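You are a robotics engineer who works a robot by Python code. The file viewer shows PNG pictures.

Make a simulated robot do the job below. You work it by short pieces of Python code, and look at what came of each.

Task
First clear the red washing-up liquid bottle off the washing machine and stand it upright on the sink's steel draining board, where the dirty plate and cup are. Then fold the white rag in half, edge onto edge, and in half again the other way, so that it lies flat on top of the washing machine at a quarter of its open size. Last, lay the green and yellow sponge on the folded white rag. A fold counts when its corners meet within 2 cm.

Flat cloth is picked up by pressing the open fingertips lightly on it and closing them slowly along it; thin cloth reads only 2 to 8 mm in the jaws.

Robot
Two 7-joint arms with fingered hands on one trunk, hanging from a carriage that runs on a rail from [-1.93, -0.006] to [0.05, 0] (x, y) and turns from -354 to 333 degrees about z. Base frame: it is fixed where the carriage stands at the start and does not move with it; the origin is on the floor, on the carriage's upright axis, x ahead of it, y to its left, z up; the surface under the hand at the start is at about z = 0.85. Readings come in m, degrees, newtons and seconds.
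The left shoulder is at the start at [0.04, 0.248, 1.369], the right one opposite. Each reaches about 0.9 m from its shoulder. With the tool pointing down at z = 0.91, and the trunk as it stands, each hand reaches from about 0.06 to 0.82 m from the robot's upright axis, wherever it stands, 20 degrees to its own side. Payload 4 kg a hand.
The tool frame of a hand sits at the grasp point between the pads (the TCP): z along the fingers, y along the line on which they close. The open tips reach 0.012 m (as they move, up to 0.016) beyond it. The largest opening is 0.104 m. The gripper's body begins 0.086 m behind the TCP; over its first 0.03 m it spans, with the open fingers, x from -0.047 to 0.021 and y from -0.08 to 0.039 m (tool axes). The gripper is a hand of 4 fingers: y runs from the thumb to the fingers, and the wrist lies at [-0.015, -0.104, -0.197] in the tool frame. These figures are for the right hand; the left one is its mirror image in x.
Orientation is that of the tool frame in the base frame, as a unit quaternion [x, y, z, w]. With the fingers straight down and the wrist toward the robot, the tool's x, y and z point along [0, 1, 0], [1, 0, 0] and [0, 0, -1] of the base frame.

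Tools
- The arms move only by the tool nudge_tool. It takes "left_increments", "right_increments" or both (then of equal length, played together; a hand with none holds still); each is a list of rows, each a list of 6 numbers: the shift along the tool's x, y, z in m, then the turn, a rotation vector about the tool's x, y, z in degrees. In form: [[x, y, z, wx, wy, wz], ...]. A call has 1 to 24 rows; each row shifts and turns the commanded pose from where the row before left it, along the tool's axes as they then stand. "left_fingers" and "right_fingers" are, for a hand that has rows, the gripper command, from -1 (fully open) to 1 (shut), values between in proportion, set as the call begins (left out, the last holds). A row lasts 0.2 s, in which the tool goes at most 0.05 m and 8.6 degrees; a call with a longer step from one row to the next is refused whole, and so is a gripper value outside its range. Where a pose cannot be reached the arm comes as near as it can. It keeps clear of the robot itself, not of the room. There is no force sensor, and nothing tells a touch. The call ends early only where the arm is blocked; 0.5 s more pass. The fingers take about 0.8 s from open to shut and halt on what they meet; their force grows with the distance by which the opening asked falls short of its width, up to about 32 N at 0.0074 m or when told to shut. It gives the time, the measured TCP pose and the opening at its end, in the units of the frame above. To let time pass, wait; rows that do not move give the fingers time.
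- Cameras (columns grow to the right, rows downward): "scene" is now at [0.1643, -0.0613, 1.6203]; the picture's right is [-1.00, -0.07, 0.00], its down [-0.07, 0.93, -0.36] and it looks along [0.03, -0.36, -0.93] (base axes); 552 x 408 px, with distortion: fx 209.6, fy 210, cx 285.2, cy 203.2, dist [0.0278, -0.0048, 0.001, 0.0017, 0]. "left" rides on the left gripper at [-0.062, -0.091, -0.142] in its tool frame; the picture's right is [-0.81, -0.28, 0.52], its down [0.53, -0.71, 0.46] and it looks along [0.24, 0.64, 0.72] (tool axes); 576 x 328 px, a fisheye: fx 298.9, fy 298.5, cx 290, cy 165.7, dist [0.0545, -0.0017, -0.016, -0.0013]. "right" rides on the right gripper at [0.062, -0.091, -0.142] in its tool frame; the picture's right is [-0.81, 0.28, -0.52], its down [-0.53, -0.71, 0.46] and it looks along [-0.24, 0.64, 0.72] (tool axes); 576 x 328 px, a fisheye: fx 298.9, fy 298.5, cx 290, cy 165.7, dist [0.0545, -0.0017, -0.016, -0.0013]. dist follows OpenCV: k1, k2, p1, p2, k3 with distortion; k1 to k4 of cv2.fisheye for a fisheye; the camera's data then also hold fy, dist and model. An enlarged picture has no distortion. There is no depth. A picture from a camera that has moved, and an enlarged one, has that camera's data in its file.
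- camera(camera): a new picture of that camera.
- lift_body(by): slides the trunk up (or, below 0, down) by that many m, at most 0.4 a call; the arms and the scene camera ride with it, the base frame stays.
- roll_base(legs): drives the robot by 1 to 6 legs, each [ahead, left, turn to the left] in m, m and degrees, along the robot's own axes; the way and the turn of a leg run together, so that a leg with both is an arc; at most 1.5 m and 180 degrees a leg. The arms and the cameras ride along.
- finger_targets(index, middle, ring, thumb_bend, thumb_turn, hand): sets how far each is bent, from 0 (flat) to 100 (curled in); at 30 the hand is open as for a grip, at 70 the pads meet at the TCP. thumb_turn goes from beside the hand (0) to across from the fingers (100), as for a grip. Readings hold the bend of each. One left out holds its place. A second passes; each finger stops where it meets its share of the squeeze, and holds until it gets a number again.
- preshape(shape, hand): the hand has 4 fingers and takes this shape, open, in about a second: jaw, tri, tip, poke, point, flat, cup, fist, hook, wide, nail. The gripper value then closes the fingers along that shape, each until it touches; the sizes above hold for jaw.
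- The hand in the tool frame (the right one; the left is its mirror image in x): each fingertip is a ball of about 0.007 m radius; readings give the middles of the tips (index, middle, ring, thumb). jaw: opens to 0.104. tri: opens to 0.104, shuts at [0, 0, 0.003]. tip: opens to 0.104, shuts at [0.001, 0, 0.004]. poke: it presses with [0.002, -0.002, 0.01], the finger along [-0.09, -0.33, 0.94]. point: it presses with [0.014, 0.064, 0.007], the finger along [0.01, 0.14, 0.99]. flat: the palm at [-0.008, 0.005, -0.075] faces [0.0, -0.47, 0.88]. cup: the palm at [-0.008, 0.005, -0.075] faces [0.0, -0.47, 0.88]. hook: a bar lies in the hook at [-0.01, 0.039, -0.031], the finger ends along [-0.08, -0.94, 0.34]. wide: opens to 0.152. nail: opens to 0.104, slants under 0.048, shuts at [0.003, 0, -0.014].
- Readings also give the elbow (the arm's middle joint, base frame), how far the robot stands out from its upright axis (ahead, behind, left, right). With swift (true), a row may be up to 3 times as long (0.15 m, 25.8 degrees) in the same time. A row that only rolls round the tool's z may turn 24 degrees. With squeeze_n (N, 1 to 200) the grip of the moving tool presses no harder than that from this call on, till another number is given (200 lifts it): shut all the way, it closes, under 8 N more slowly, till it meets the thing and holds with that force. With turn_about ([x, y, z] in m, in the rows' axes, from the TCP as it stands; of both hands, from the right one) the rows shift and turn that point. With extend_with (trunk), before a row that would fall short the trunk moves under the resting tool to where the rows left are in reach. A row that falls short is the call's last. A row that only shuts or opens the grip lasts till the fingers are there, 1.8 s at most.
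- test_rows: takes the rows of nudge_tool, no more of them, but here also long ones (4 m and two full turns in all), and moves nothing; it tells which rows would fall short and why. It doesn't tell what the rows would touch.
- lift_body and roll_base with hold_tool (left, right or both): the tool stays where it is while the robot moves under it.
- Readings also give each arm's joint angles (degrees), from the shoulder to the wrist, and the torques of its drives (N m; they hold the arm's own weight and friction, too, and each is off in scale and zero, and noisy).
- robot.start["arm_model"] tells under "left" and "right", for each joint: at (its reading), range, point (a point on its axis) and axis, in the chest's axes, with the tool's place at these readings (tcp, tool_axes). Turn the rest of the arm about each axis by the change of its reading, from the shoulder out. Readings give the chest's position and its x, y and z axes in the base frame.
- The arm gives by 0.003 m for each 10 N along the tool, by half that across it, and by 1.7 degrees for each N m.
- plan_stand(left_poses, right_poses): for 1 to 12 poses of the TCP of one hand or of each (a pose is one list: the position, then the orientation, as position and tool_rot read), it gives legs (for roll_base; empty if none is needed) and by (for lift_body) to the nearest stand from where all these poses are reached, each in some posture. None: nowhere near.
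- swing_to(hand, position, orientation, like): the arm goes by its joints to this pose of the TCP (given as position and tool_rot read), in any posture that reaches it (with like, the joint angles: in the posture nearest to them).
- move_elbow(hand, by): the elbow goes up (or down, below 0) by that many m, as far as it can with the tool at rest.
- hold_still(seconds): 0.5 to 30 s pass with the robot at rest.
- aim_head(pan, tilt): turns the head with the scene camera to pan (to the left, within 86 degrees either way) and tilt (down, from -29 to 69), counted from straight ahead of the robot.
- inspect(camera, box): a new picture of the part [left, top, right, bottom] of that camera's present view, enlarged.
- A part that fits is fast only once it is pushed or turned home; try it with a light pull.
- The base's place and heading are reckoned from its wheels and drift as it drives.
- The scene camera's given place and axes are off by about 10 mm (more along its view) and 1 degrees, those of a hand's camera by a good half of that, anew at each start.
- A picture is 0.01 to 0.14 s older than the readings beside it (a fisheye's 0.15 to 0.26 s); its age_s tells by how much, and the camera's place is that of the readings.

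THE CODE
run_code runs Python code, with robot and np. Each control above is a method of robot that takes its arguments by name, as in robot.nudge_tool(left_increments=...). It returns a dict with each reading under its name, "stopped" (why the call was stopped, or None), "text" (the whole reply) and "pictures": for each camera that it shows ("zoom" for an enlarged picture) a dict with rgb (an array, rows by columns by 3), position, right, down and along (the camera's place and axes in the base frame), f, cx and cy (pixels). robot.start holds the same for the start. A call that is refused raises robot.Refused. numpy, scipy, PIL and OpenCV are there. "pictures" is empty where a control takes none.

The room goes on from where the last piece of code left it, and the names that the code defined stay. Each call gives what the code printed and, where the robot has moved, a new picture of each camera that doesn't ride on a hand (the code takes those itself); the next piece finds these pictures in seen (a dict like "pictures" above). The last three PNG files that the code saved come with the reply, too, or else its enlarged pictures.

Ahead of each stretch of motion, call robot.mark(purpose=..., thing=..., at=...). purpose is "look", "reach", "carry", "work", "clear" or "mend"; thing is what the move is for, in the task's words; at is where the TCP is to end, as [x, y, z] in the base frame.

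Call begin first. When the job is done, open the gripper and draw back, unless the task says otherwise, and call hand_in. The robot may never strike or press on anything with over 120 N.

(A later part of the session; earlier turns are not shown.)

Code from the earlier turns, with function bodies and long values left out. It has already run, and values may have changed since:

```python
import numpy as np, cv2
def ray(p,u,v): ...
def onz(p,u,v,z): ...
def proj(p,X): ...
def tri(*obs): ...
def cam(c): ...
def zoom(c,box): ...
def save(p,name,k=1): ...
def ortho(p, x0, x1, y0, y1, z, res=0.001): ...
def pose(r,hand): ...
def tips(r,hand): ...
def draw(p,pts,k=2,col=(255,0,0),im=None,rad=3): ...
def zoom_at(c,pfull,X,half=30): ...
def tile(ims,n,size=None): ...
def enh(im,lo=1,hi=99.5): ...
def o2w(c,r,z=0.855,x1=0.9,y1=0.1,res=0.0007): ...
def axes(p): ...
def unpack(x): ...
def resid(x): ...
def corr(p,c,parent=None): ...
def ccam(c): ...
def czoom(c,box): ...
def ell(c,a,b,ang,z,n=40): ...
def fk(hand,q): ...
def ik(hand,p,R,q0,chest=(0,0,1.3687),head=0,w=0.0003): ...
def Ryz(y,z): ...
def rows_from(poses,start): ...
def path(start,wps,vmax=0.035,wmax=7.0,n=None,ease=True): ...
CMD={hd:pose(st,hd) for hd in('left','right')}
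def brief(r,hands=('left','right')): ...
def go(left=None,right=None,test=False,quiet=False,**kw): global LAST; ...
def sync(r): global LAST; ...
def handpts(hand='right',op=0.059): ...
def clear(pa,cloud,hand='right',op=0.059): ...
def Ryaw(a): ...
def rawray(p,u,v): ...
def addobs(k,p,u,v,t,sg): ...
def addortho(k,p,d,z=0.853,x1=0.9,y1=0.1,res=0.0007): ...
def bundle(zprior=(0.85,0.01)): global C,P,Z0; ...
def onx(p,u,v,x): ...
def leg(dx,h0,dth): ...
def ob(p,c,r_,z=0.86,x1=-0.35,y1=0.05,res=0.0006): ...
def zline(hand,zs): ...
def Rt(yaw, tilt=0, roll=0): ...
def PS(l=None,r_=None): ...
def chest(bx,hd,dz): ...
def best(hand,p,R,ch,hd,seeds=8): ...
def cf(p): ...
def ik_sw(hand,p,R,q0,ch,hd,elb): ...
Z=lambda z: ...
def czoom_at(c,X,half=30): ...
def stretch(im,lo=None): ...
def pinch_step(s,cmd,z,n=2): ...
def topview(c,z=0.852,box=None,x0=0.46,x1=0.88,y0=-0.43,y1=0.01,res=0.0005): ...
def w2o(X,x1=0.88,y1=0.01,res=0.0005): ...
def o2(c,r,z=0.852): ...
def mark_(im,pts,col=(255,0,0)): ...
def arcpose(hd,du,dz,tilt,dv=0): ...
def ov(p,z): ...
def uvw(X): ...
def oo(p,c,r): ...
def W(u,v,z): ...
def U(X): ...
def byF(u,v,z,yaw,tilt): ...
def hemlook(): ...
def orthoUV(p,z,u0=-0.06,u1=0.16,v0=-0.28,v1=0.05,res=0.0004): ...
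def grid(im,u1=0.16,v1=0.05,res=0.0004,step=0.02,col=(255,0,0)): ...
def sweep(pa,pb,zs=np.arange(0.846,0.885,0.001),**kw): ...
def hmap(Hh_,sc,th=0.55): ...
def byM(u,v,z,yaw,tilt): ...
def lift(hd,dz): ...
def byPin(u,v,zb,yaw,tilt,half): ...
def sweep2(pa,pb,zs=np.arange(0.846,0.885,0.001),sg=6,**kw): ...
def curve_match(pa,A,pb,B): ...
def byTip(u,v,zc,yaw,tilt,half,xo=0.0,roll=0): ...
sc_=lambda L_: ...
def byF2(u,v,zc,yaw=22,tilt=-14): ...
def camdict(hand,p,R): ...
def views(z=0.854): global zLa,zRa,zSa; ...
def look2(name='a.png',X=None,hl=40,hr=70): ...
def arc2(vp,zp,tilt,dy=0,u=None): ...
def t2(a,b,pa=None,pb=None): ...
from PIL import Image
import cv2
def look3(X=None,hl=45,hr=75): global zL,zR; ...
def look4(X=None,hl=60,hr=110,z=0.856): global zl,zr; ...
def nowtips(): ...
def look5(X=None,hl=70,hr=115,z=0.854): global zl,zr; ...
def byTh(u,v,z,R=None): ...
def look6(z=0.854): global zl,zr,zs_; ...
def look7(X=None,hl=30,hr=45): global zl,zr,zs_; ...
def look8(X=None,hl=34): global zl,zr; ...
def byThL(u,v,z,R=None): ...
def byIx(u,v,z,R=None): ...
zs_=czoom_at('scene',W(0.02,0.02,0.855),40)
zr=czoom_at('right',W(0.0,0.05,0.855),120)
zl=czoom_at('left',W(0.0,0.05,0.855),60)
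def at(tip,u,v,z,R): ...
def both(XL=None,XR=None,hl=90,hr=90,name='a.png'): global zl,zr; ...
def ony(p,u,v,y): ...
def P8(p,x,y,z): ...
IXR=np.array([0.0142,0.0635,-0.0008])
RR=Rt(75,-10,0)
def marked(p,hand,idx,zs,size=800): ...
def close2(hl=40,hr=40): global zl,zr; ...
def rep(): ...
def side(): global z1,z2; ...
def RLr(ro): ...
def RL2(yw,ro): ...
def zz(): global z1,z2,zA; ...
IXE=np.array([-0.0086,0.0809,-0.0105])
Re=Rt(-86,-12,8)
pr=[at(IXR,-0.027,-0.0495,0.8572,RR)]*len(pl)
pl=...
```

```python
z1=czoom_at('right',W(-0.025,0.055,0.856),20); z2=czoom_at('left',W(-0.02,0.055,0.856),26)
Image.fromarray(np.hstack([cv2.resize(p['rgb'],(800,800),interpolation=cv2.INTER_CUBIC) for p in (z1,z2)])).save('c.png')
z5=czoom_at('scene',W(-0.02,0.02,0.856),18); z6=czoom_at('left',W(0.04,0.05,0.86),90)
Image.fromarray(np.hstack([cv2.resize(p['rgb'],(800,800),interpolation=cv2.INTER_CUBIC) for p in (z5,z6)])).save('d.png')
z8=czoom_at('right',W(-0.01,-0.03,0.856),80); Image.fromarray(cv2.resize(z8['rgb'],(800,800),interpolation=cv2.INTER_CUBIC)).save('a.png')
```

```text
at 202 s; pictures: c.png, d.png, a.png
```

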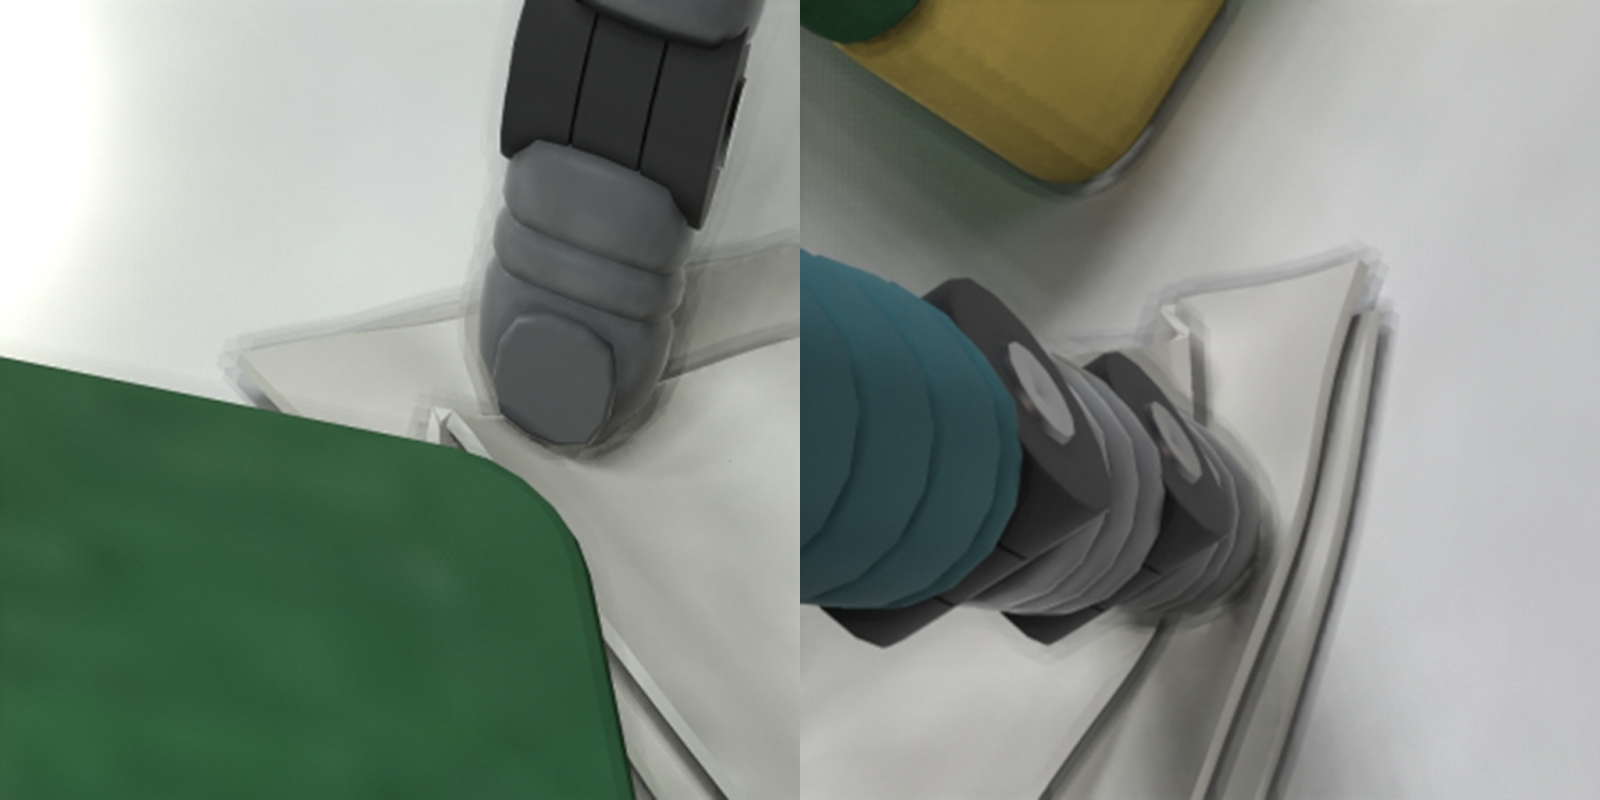

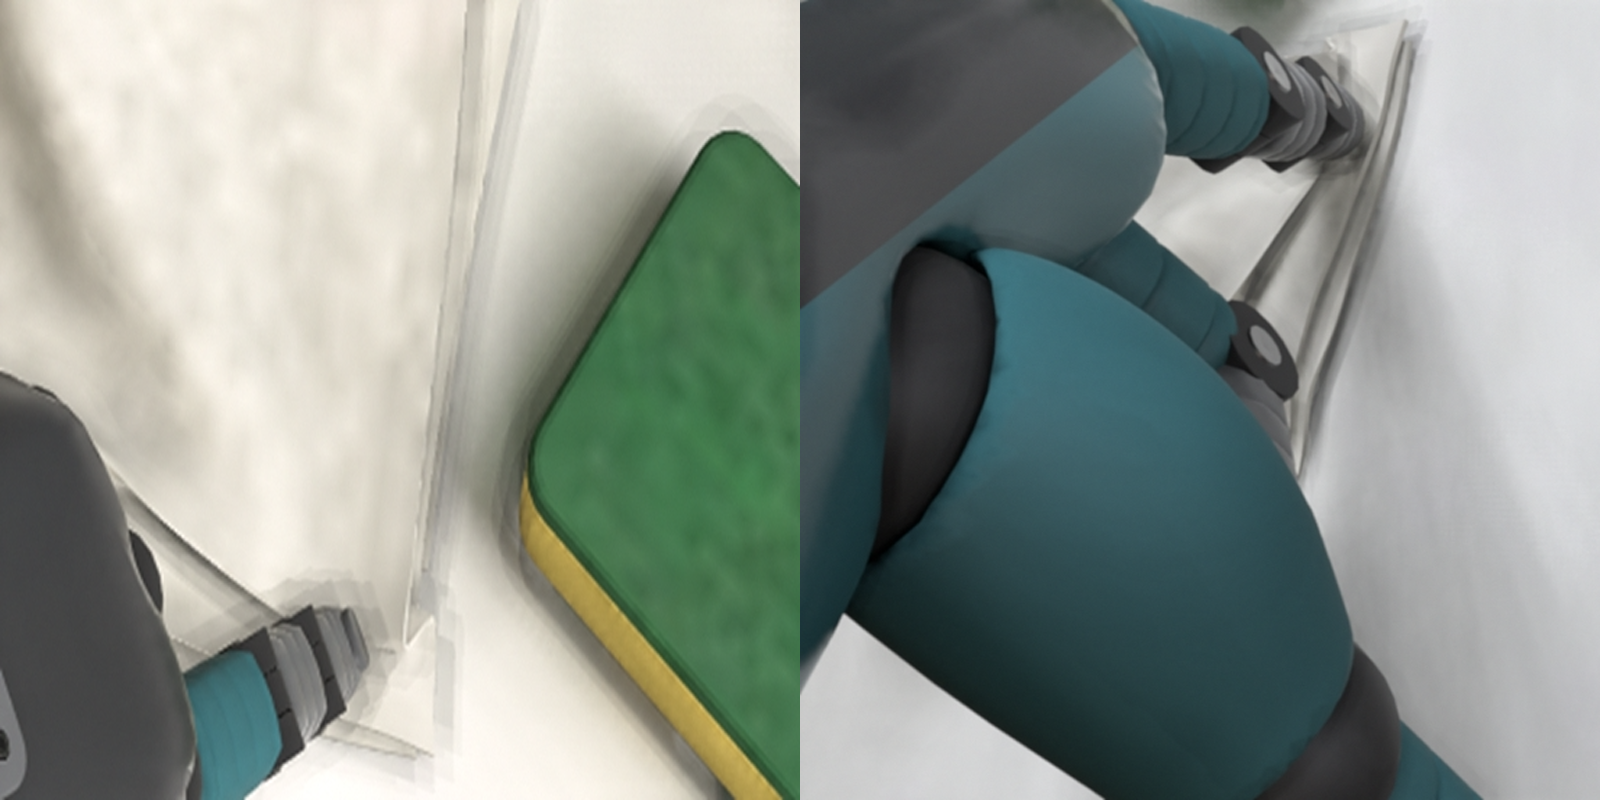

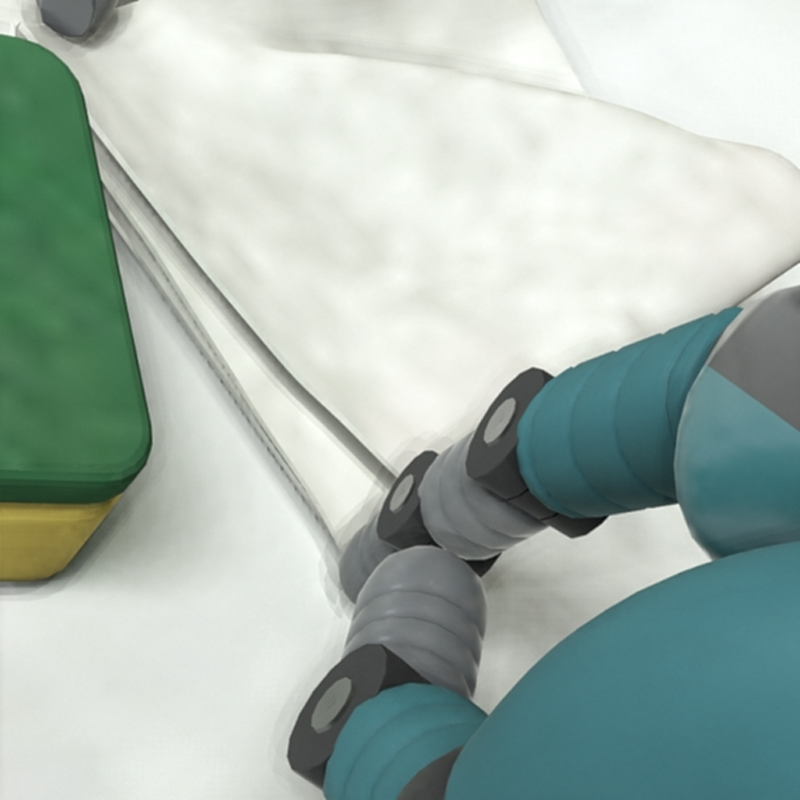

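```python
Re2=Rt(-100,-12,14)
pl=path(CMD['left'],[at(IXE,-0.007,0.060,0.868,Re),at(IXE,-0.004,0.072,0.884,Rt(-92,-12,10)),at(IXE,0.0,0.085,0.890,Re2)],vmax=0.014)
r=go(left=pl); rep()
def ov(z=0.854,hl=110,hr=110):
    global zl,zr,zs_
    X=W(0.03,0.0,0.856)
    zl=czoom_at('left',W(0.03,0.03,0.856),hl); zr=czoom_at('right',W(0.0,0.0,0.856),hr); zs_=czoom_at('scene',X,36)
    kw=dict(u0=-0.06,u1=0.11,v0=-0.085,v1=0.085,res=0.0002125)
    Image.fromarray(np.hstack([cv2.resize(grid(stretch(orthoUV(p,z,**kw)),0.11,0.085,0.0002125),(800,800)) for p in (zl,zs_)])).save('b.png')
    Image.fromarray(np.hstack([cv2.resize(zl['rgb'],(800,800),interpolation=cv2.INTER_CUBIC),cv2.resize(zr['rgb'],(800,800),interpolation=cv2.INTER_CUBIC)])).save('a.png')
ov()
z1=czoom_at('right',W(-0.02,0.045,0.856),26); z2=czoom_at('left',W(-0.015,0.05,0.856),40)
Image.fromarray(np.hstack([cv2.resize(p['rgb'],(800,800),interpolation=cv2.INTER_CUBIC) for p in (z1,z2)])).save('c.png')
```

```text
t 203.0 stopped None base [0.0483, 0.0002, -4.5] chest [0.0445, 0.0008, 1.2703]
left [ 0.4144 -0.0267  0.8985] err [ 0.0012 -0.0001 -0.0004] 0.29 w 0.1283 q [61.4, 35.8, -89.0, 120.9, 54.4, -61.3, -14.3] elbow [0.3629, 0.3891, 1.1362]
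L [array([-0.0016,  0.0834,  0.8896]), array([0.0757, 0.1167, 0.9496]), array([0.1265, 0.143 , 0.9094])] [11.0, 95.0, 95.0, 30.0, 97.0]
R [array([-0.0279, -0.0494,  0.8584]), array([-0.0537, -0.0579,  0.8883])] [29.0, 100.0, 100.0, 98.0, 88.0]
at 203 s; pictures: scene, b.png, a.png, c.png
```

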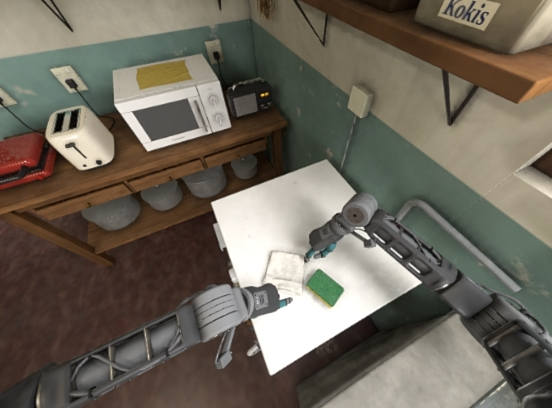

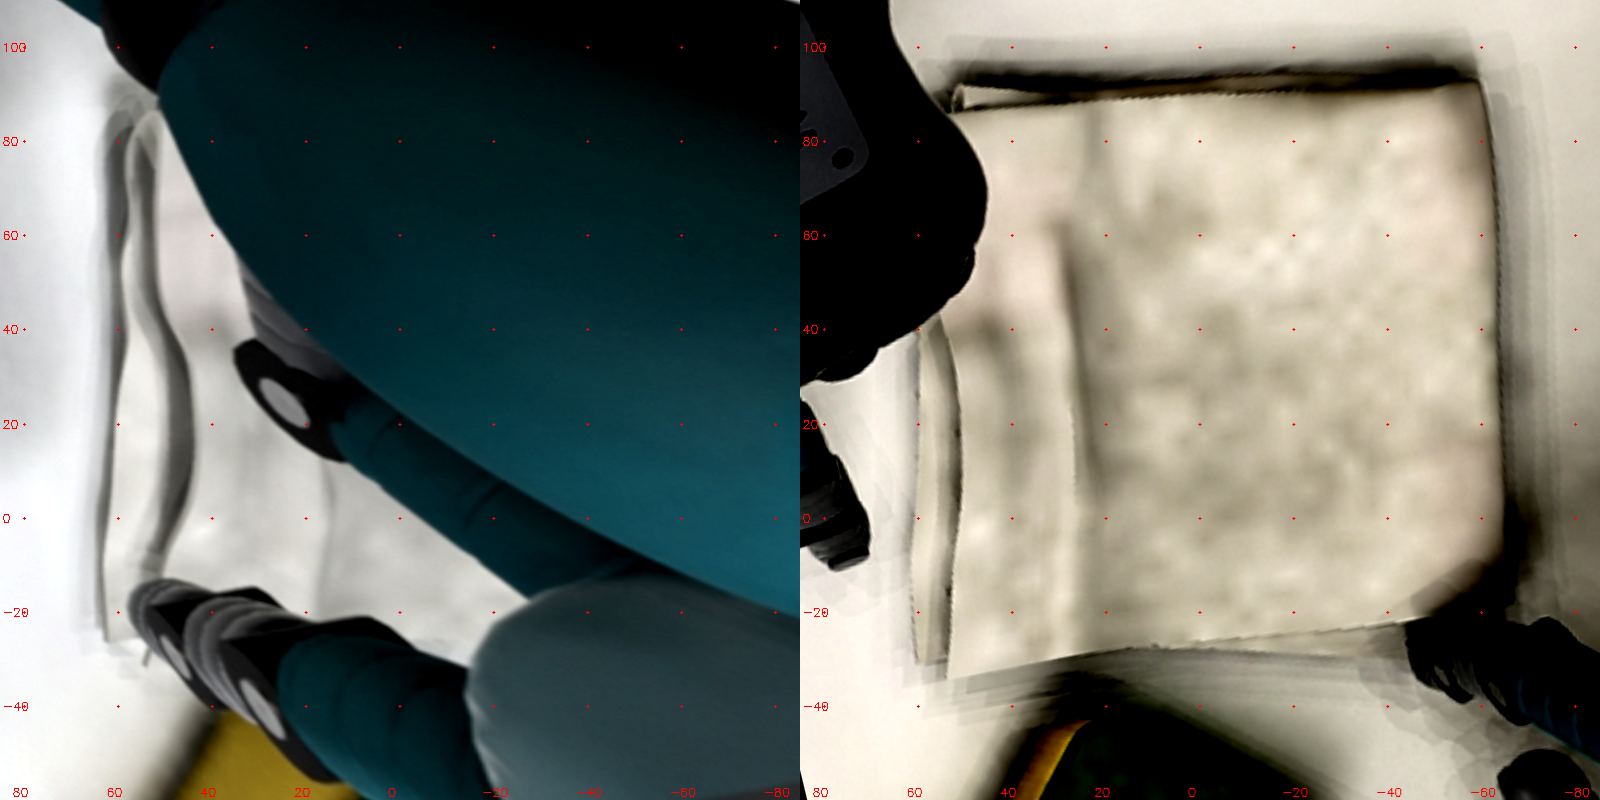

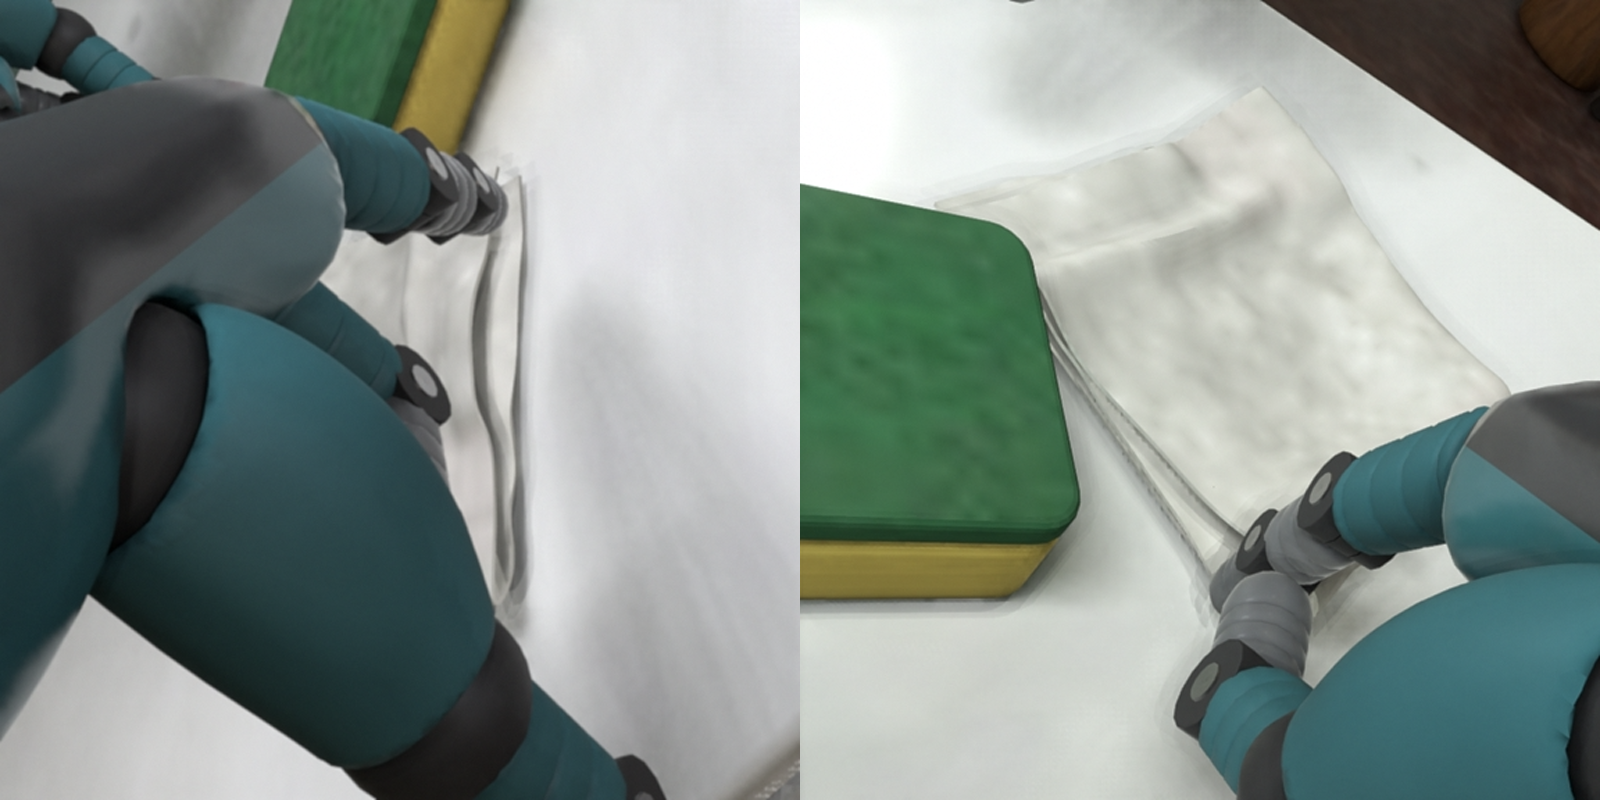

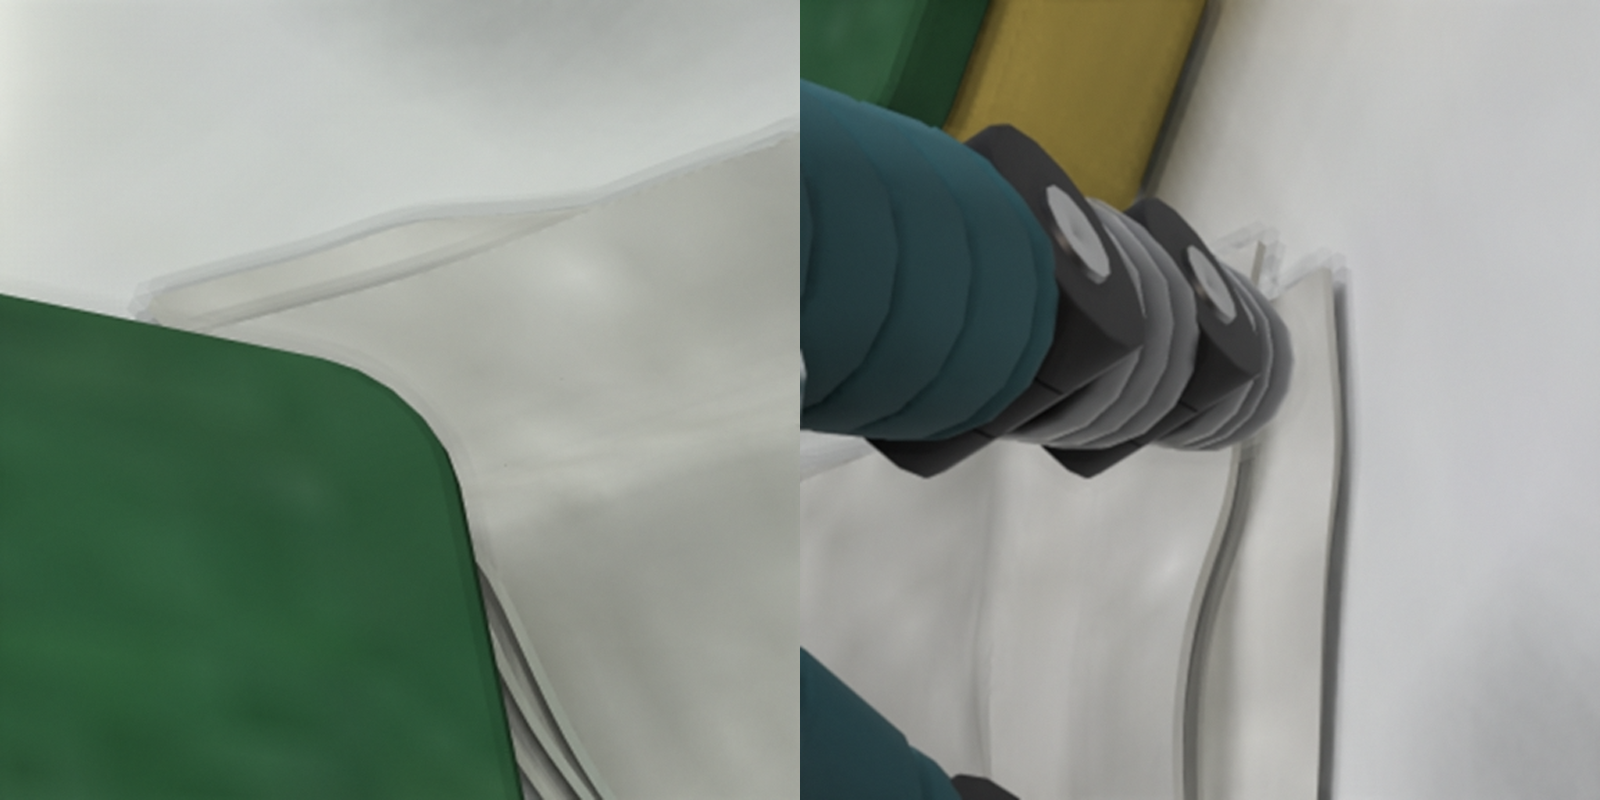

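```python
robot.mark(purpose='clear',thing='white rag',at=[float(x) for x in at(IXR,-0.045,-0.085,0.880,RR)[0]])
pr=path(CMD['right'],[at(IXR,-0.029,-0.051,0.868,RR),at(IXR,-0.036,-0.066,0.879,RR),at(IXR,-0.045,-0.085,0.880,RR)],vmax=0.014)
r=go(right=pr); rep(); print(r['right_elbow'])
ov()
z1=czoom_at('right',W(-0.028,0.02,0.854),30); z2=czoom_at('right',W(-0.026,-0.045,0.855),36)
Image.fromarray(np.hstack([cv2.resize(p['rgb'],(800,800),interpolation=cv2.INTER_CUBIC) for p in (z1,z2)])).save('c.png')
```

```text
t 204.4 stopped None base [0.0483, 0.0002, -4.4] chest [0.0443, 0.0008, 1.2696]
right [ 0.4874 -0.3126  0.8882] err [-0.0003 -0.0007 -0.002 ] 0.07 w 0.0001 q [16.4, 41.2, -16.8, 102.8, 67.7, -89.0, -55.1] elbow [0.147, -0.4639, 1.0357]
L [array([-0.0021,  0.0834,  0.8895]), array([0.0753, 0.1168, 0.9495]), array([0.126 , 0.1433, 0.9093])] [11.0, 95.0, 95.0, 30.0, 97.0]
R [array([-0.0471, -0.0868,  0.8774]), array([-0.0725, -0.0942,  0.9082])] [29.0, 100.0, 100.0, 98.0, 88.0]
[0.147, -0.4639, 1.0357]
at 204 s; pictures: scene, b.png, a.png, c.png
```

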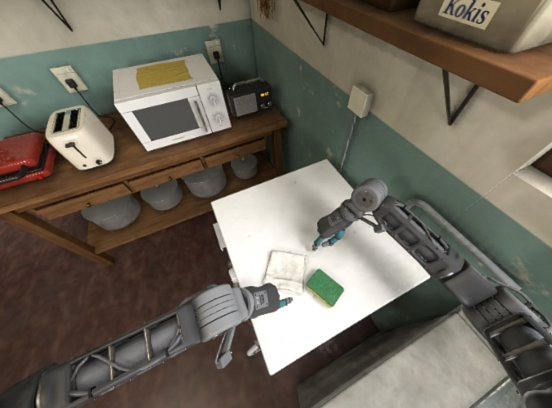

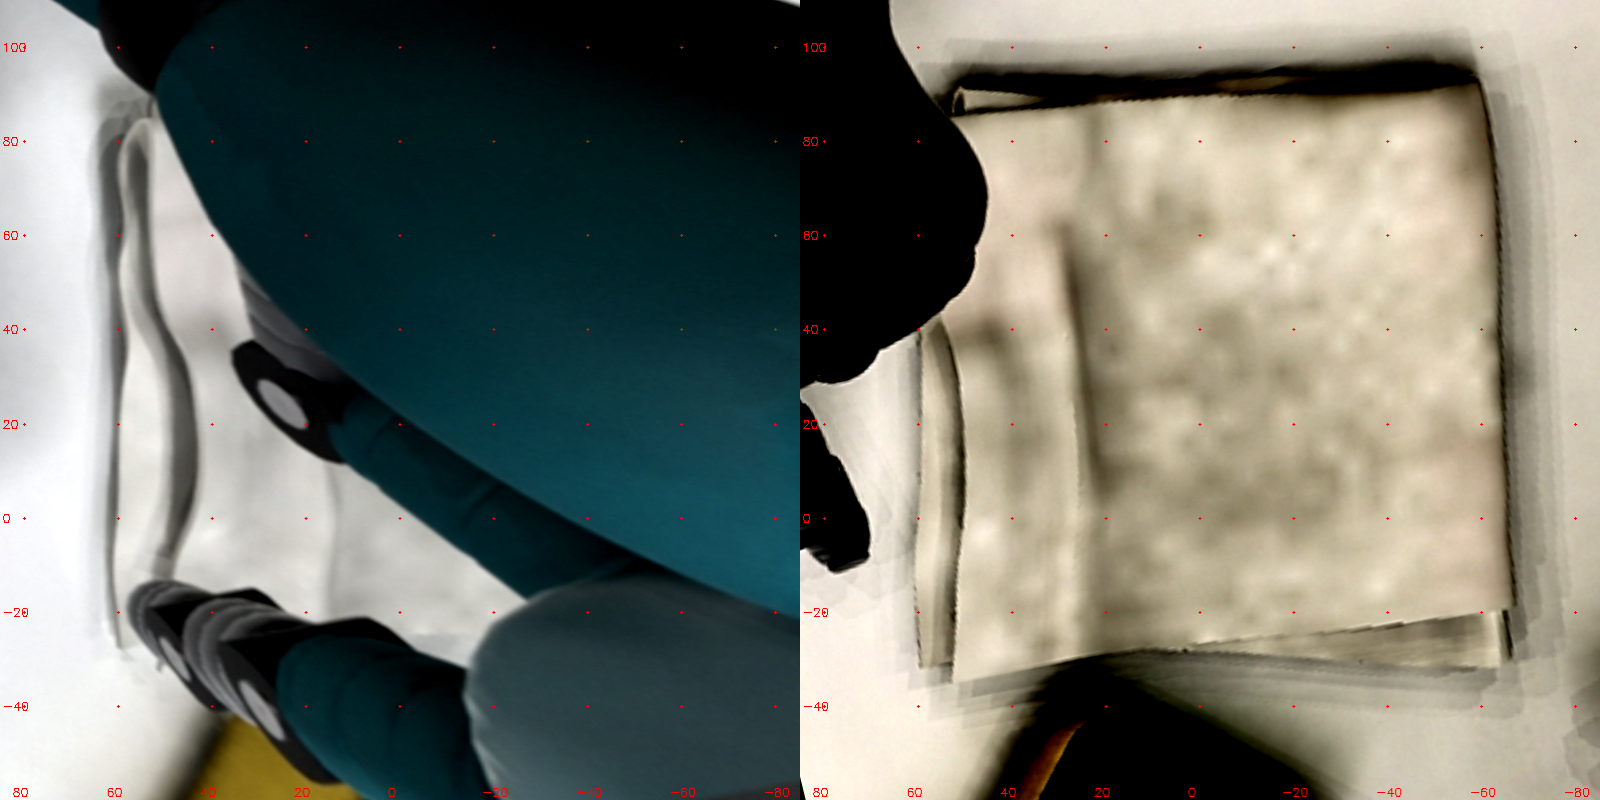

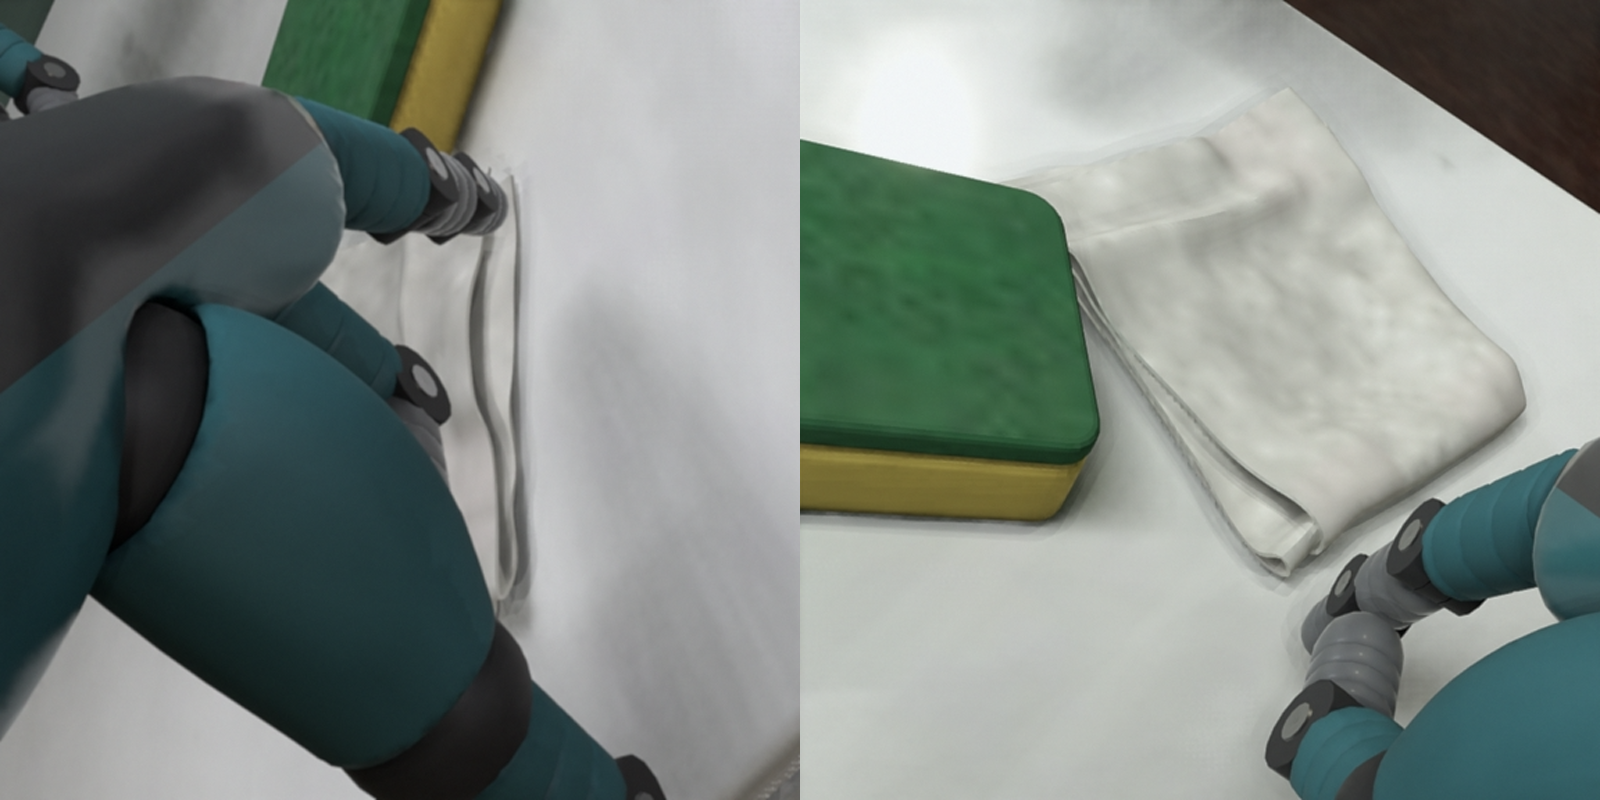

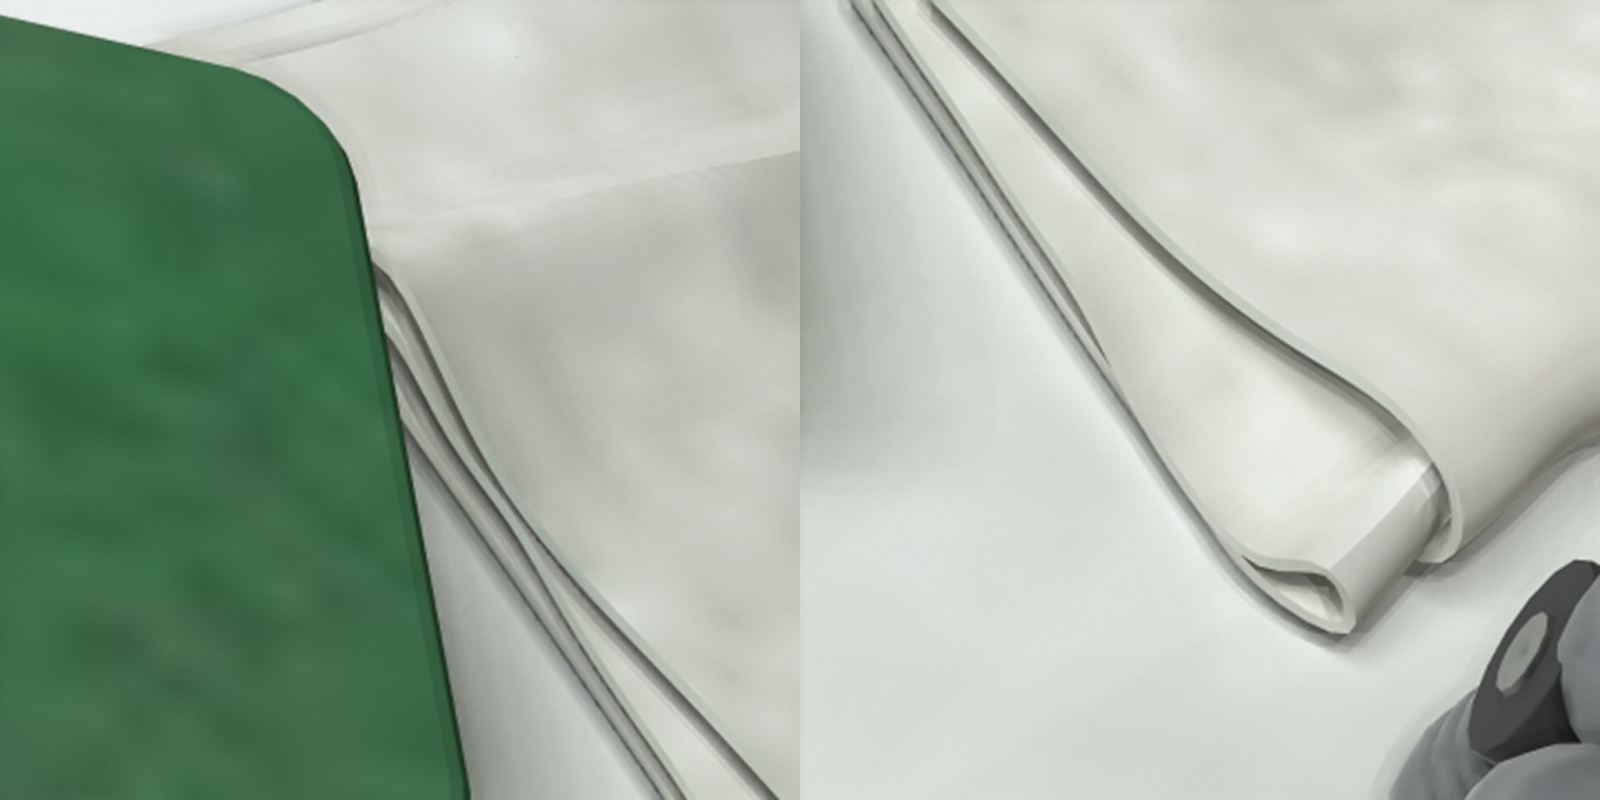

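```python
R2=Rt(46,1,0)
robot.mark(purpose='mend',thing='white rag',at=[float(x) for x in W(0.033,-0.042,0.864)])
r=robot.preshape(shape='tri',hand='right'); LAST=r
THR=np.array([0,-0.045,0.003])
Rf=Rt(-110,-12,8)
pr=path(CMD['right'],[at(THR,-0.05,-0.07,0.893,Rt(58,-3,0)),at(THR,-0.012,-0.046,0.878,R2),at(THR,-0.011,-0.045,0.868,R2)],n=10)
pl=path(CMD['left'],[at(IXE,0.018,0.064,0.878,Rf),at(IXE,0.024,0.058,0.867,Rf)],n=10)
r=go(left=pl,right=pr,right_fingers=-0.46); 
print([np.round(U(t),4) for t in tips(LAST,'right')]); rep(); print(r['right_elbow'])
def vw():
    global zl,zr,zs_
    zl=czoom_at('left',W(0.02,0.05,0.856),70); zr=czoom_at('right',W(0.02,0.03,0.856),130); zs_=czoom_at('scene',W(0.03,0,0.856),36)
    kw=dict(u0=-0.06,u1=0.11,v0=-0.085,v1=0.085,res=0.0002125)
    Image.fromarray(np.hstack([cv2.resize(grid(stretch(orthoUV(p,0.854,**kw)),0.11,0.085,0.0002125),(800,800)) for p in (zr,zs_)])).save('b.png')
    zq=czoom_at('right',W(-0.022,0.045,0.854),36)
    Image.fromarray(np.hstack([cv2.resize(zl['rgb'],(800,800),interpolation=cv2.INTER_CUBIC),cv2.resize(zq['rgb'],(800,800),interpolation=cv2.INTER_CUBIC)])).save('a.png')
    return zq
zq=vw()
```

```text
t 208.0 stopped None base [0.0483, 0.0003, -4.4] chest [0.0443, 0.0008, 1.2698]
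left [ 0.4601 -0.0319  0.8742] err [-0.0015 -0.0015 -0.0006] 0.27 w 0.1283 q [62.9, 31.3, -87.8, 104.8, 72.9, -59.6, -37.6] elbow [0.3765, 0.3644, 1.139]
right [ 0.5108 -0.1638  0.8704] err [-0.0017 -0.0002 -0.0014] 0.25 w 0.0757 q [9.6, 25.6, -22.1, 111.3, 41.9, -72.8, -20.6] elbow [0.13, -0.3831, 0.9815]
[array([ 0.0782, -0.0419,  0.8669]), array([ 0.076 , -0.0586,  0.8675]), array([ 0.0235, -0.0709,  0.9251]), array([-0.0103, -0.0437,  0.8658])]
L [array([0.0194, 0.058 , 0.8665]), array([0.1032, 0.0734, 0.9252]), array([0.1559, 0.0955, 0.885 ])] [11.0, 95.0, 95.0, 30.0, 97.0]
R [array([ 0.0782, -0.0419,  0.8669]), array([-0.0103, -0.0437,  0.8658])] [41.0, 42.0, 95.0, 41.0, 99.0]
[0.13, -0.3831, 0.9815]
at 208 s; pictures: scene, b.png, a.png
```

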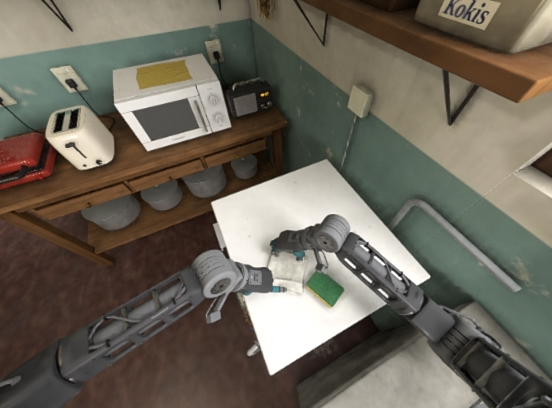

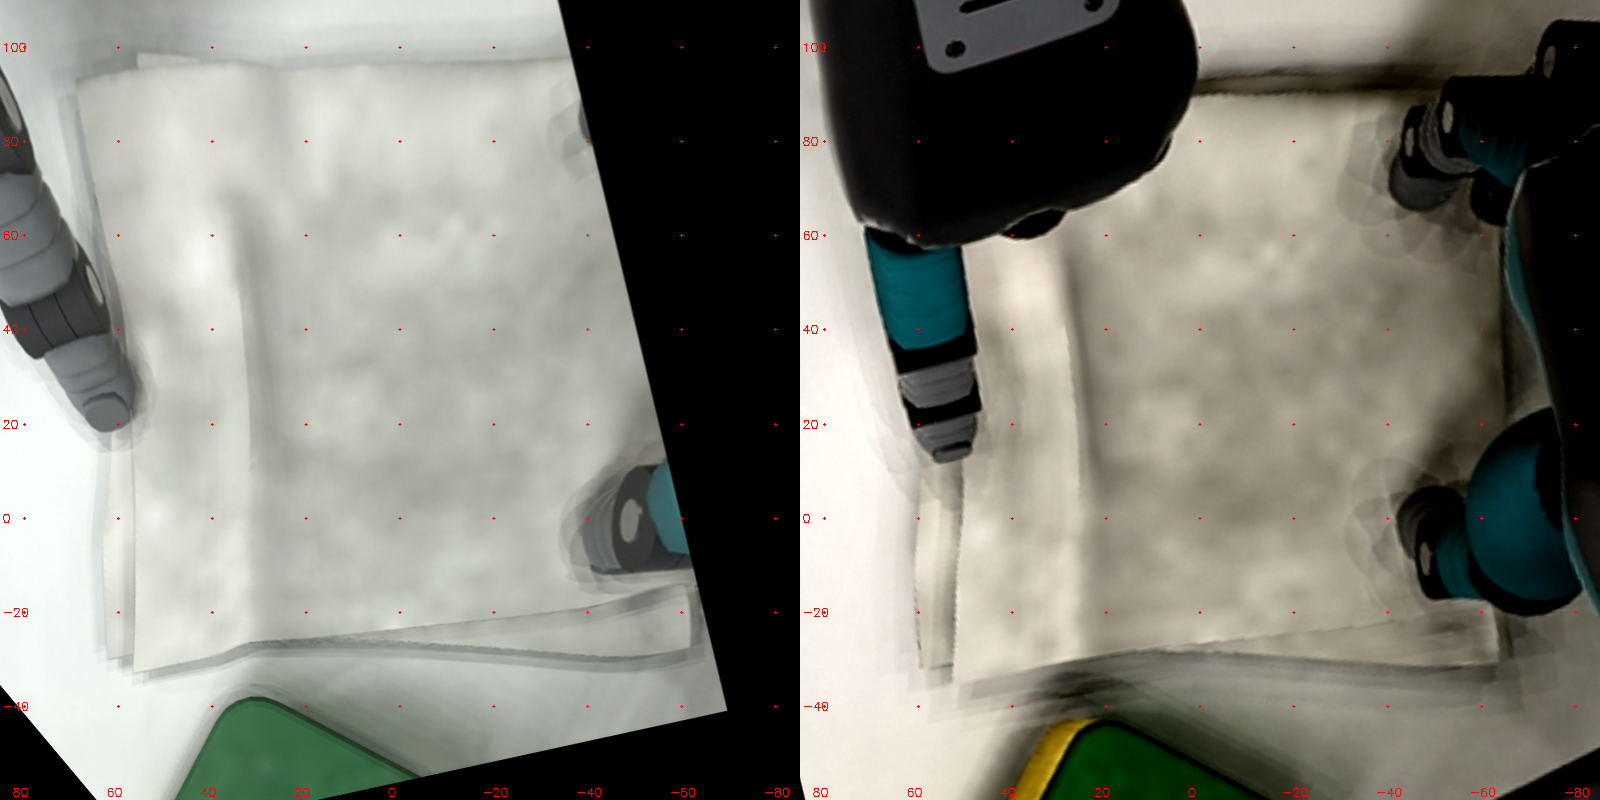

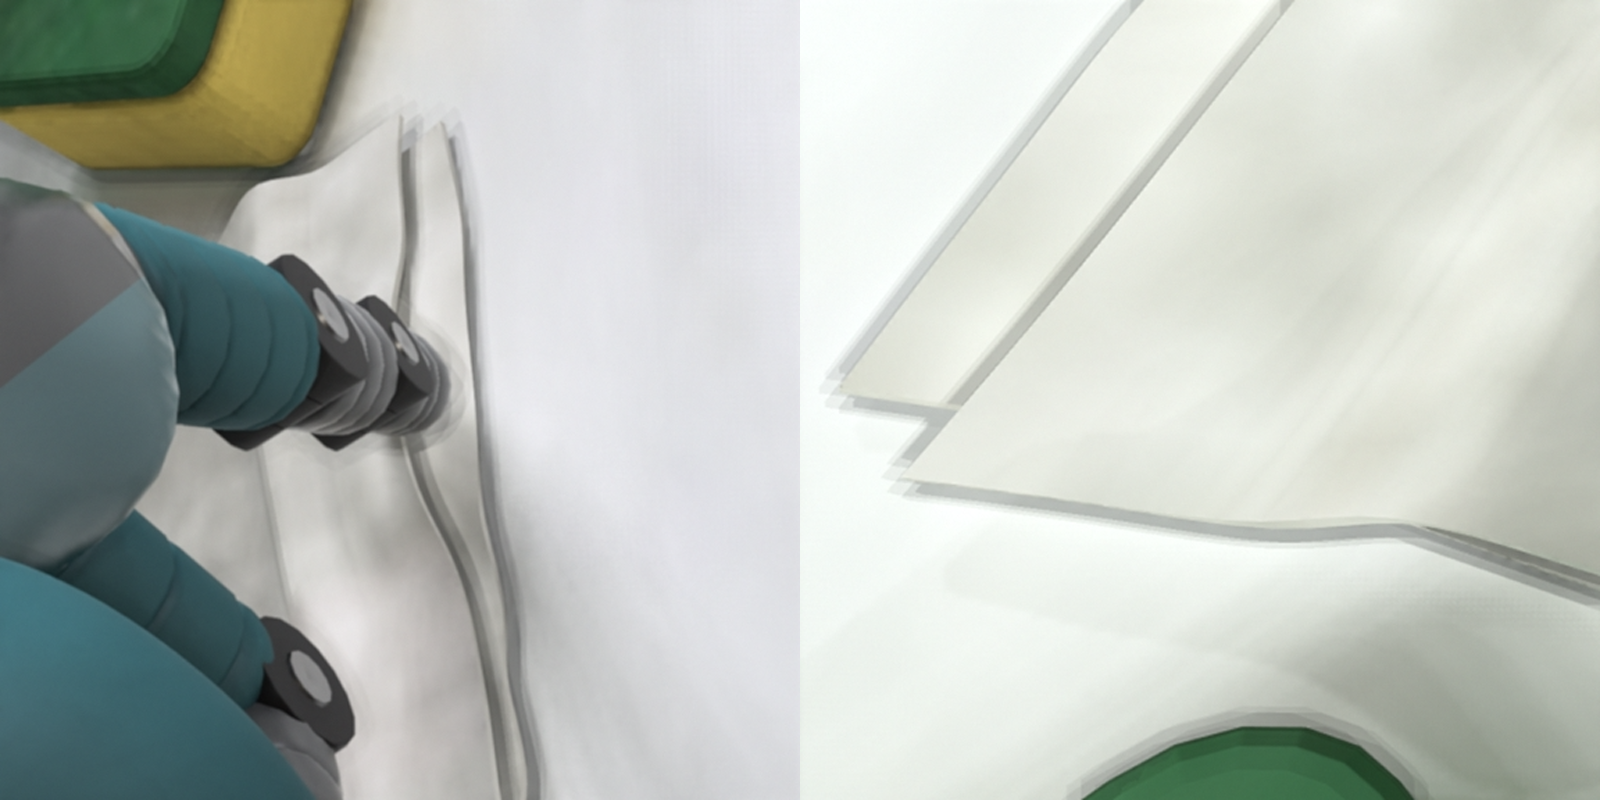

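```python
pr=[at(THR,-0.011,-0.0425,0.865,R2),at(THR,-0.011,-0.0415,0.8618,R2)]+[at(THR,-0.011,-0.0415,0.8615,R2)]*7
pl=[at(IXE,0.025,0.0565,0.864,Rf),at(IXE,0.025,0.056,0.859,Rf),at(IXE,0.025,0.056,0.8572,Rf)]+[at(IXE,0.025+0.015*t,0.056,0.8572,Rf) for t in (0.12,0.32,0.54,0.74,0.9,1)]
r=go(left=pl,right=pr); rep(); zq=vw()
```

```text
t 210.4 stopped None base [0.0483, 0.0002, -4.4] chest [0.044, 0.0, 1.2681]
left [ 0.4747 -0.0224  0.8657] err [ 0.0013 -0.003   0.0007] 0.32 w 0.1294 q [63.3, 32.3, -88.6, 102.8, 74.8, -58.1, -40.6] elbow [0.3756, 0.3712, 1.1368]
right [ 0.5069 -0.1616  0.8654] err [-0.0029 -0.0002  0.0001] 0.33 w 0.049 q [9.0, 25.5, -22.4, 111.4, 41.4, -72.3, -20.5] elbow [0.1285, -0.3844, 0.9782]
L [array([0.0357, 0.0526, 0.8588]), array([0.1199, 0.0683, 0.9167]), array([0.1726, 0.0904, 0.8764])] [11.0, 95.0, 95.0, 30.0, 97.0]
R [array([ 0.0636, -0.0363,  0.8612]), array([-0.001 , -0.0404,  0.8635])] [51.0, 52.0, 96.0, 50.0, 100.0]
at 210 s; pictures: scene, b.png, a.png
```

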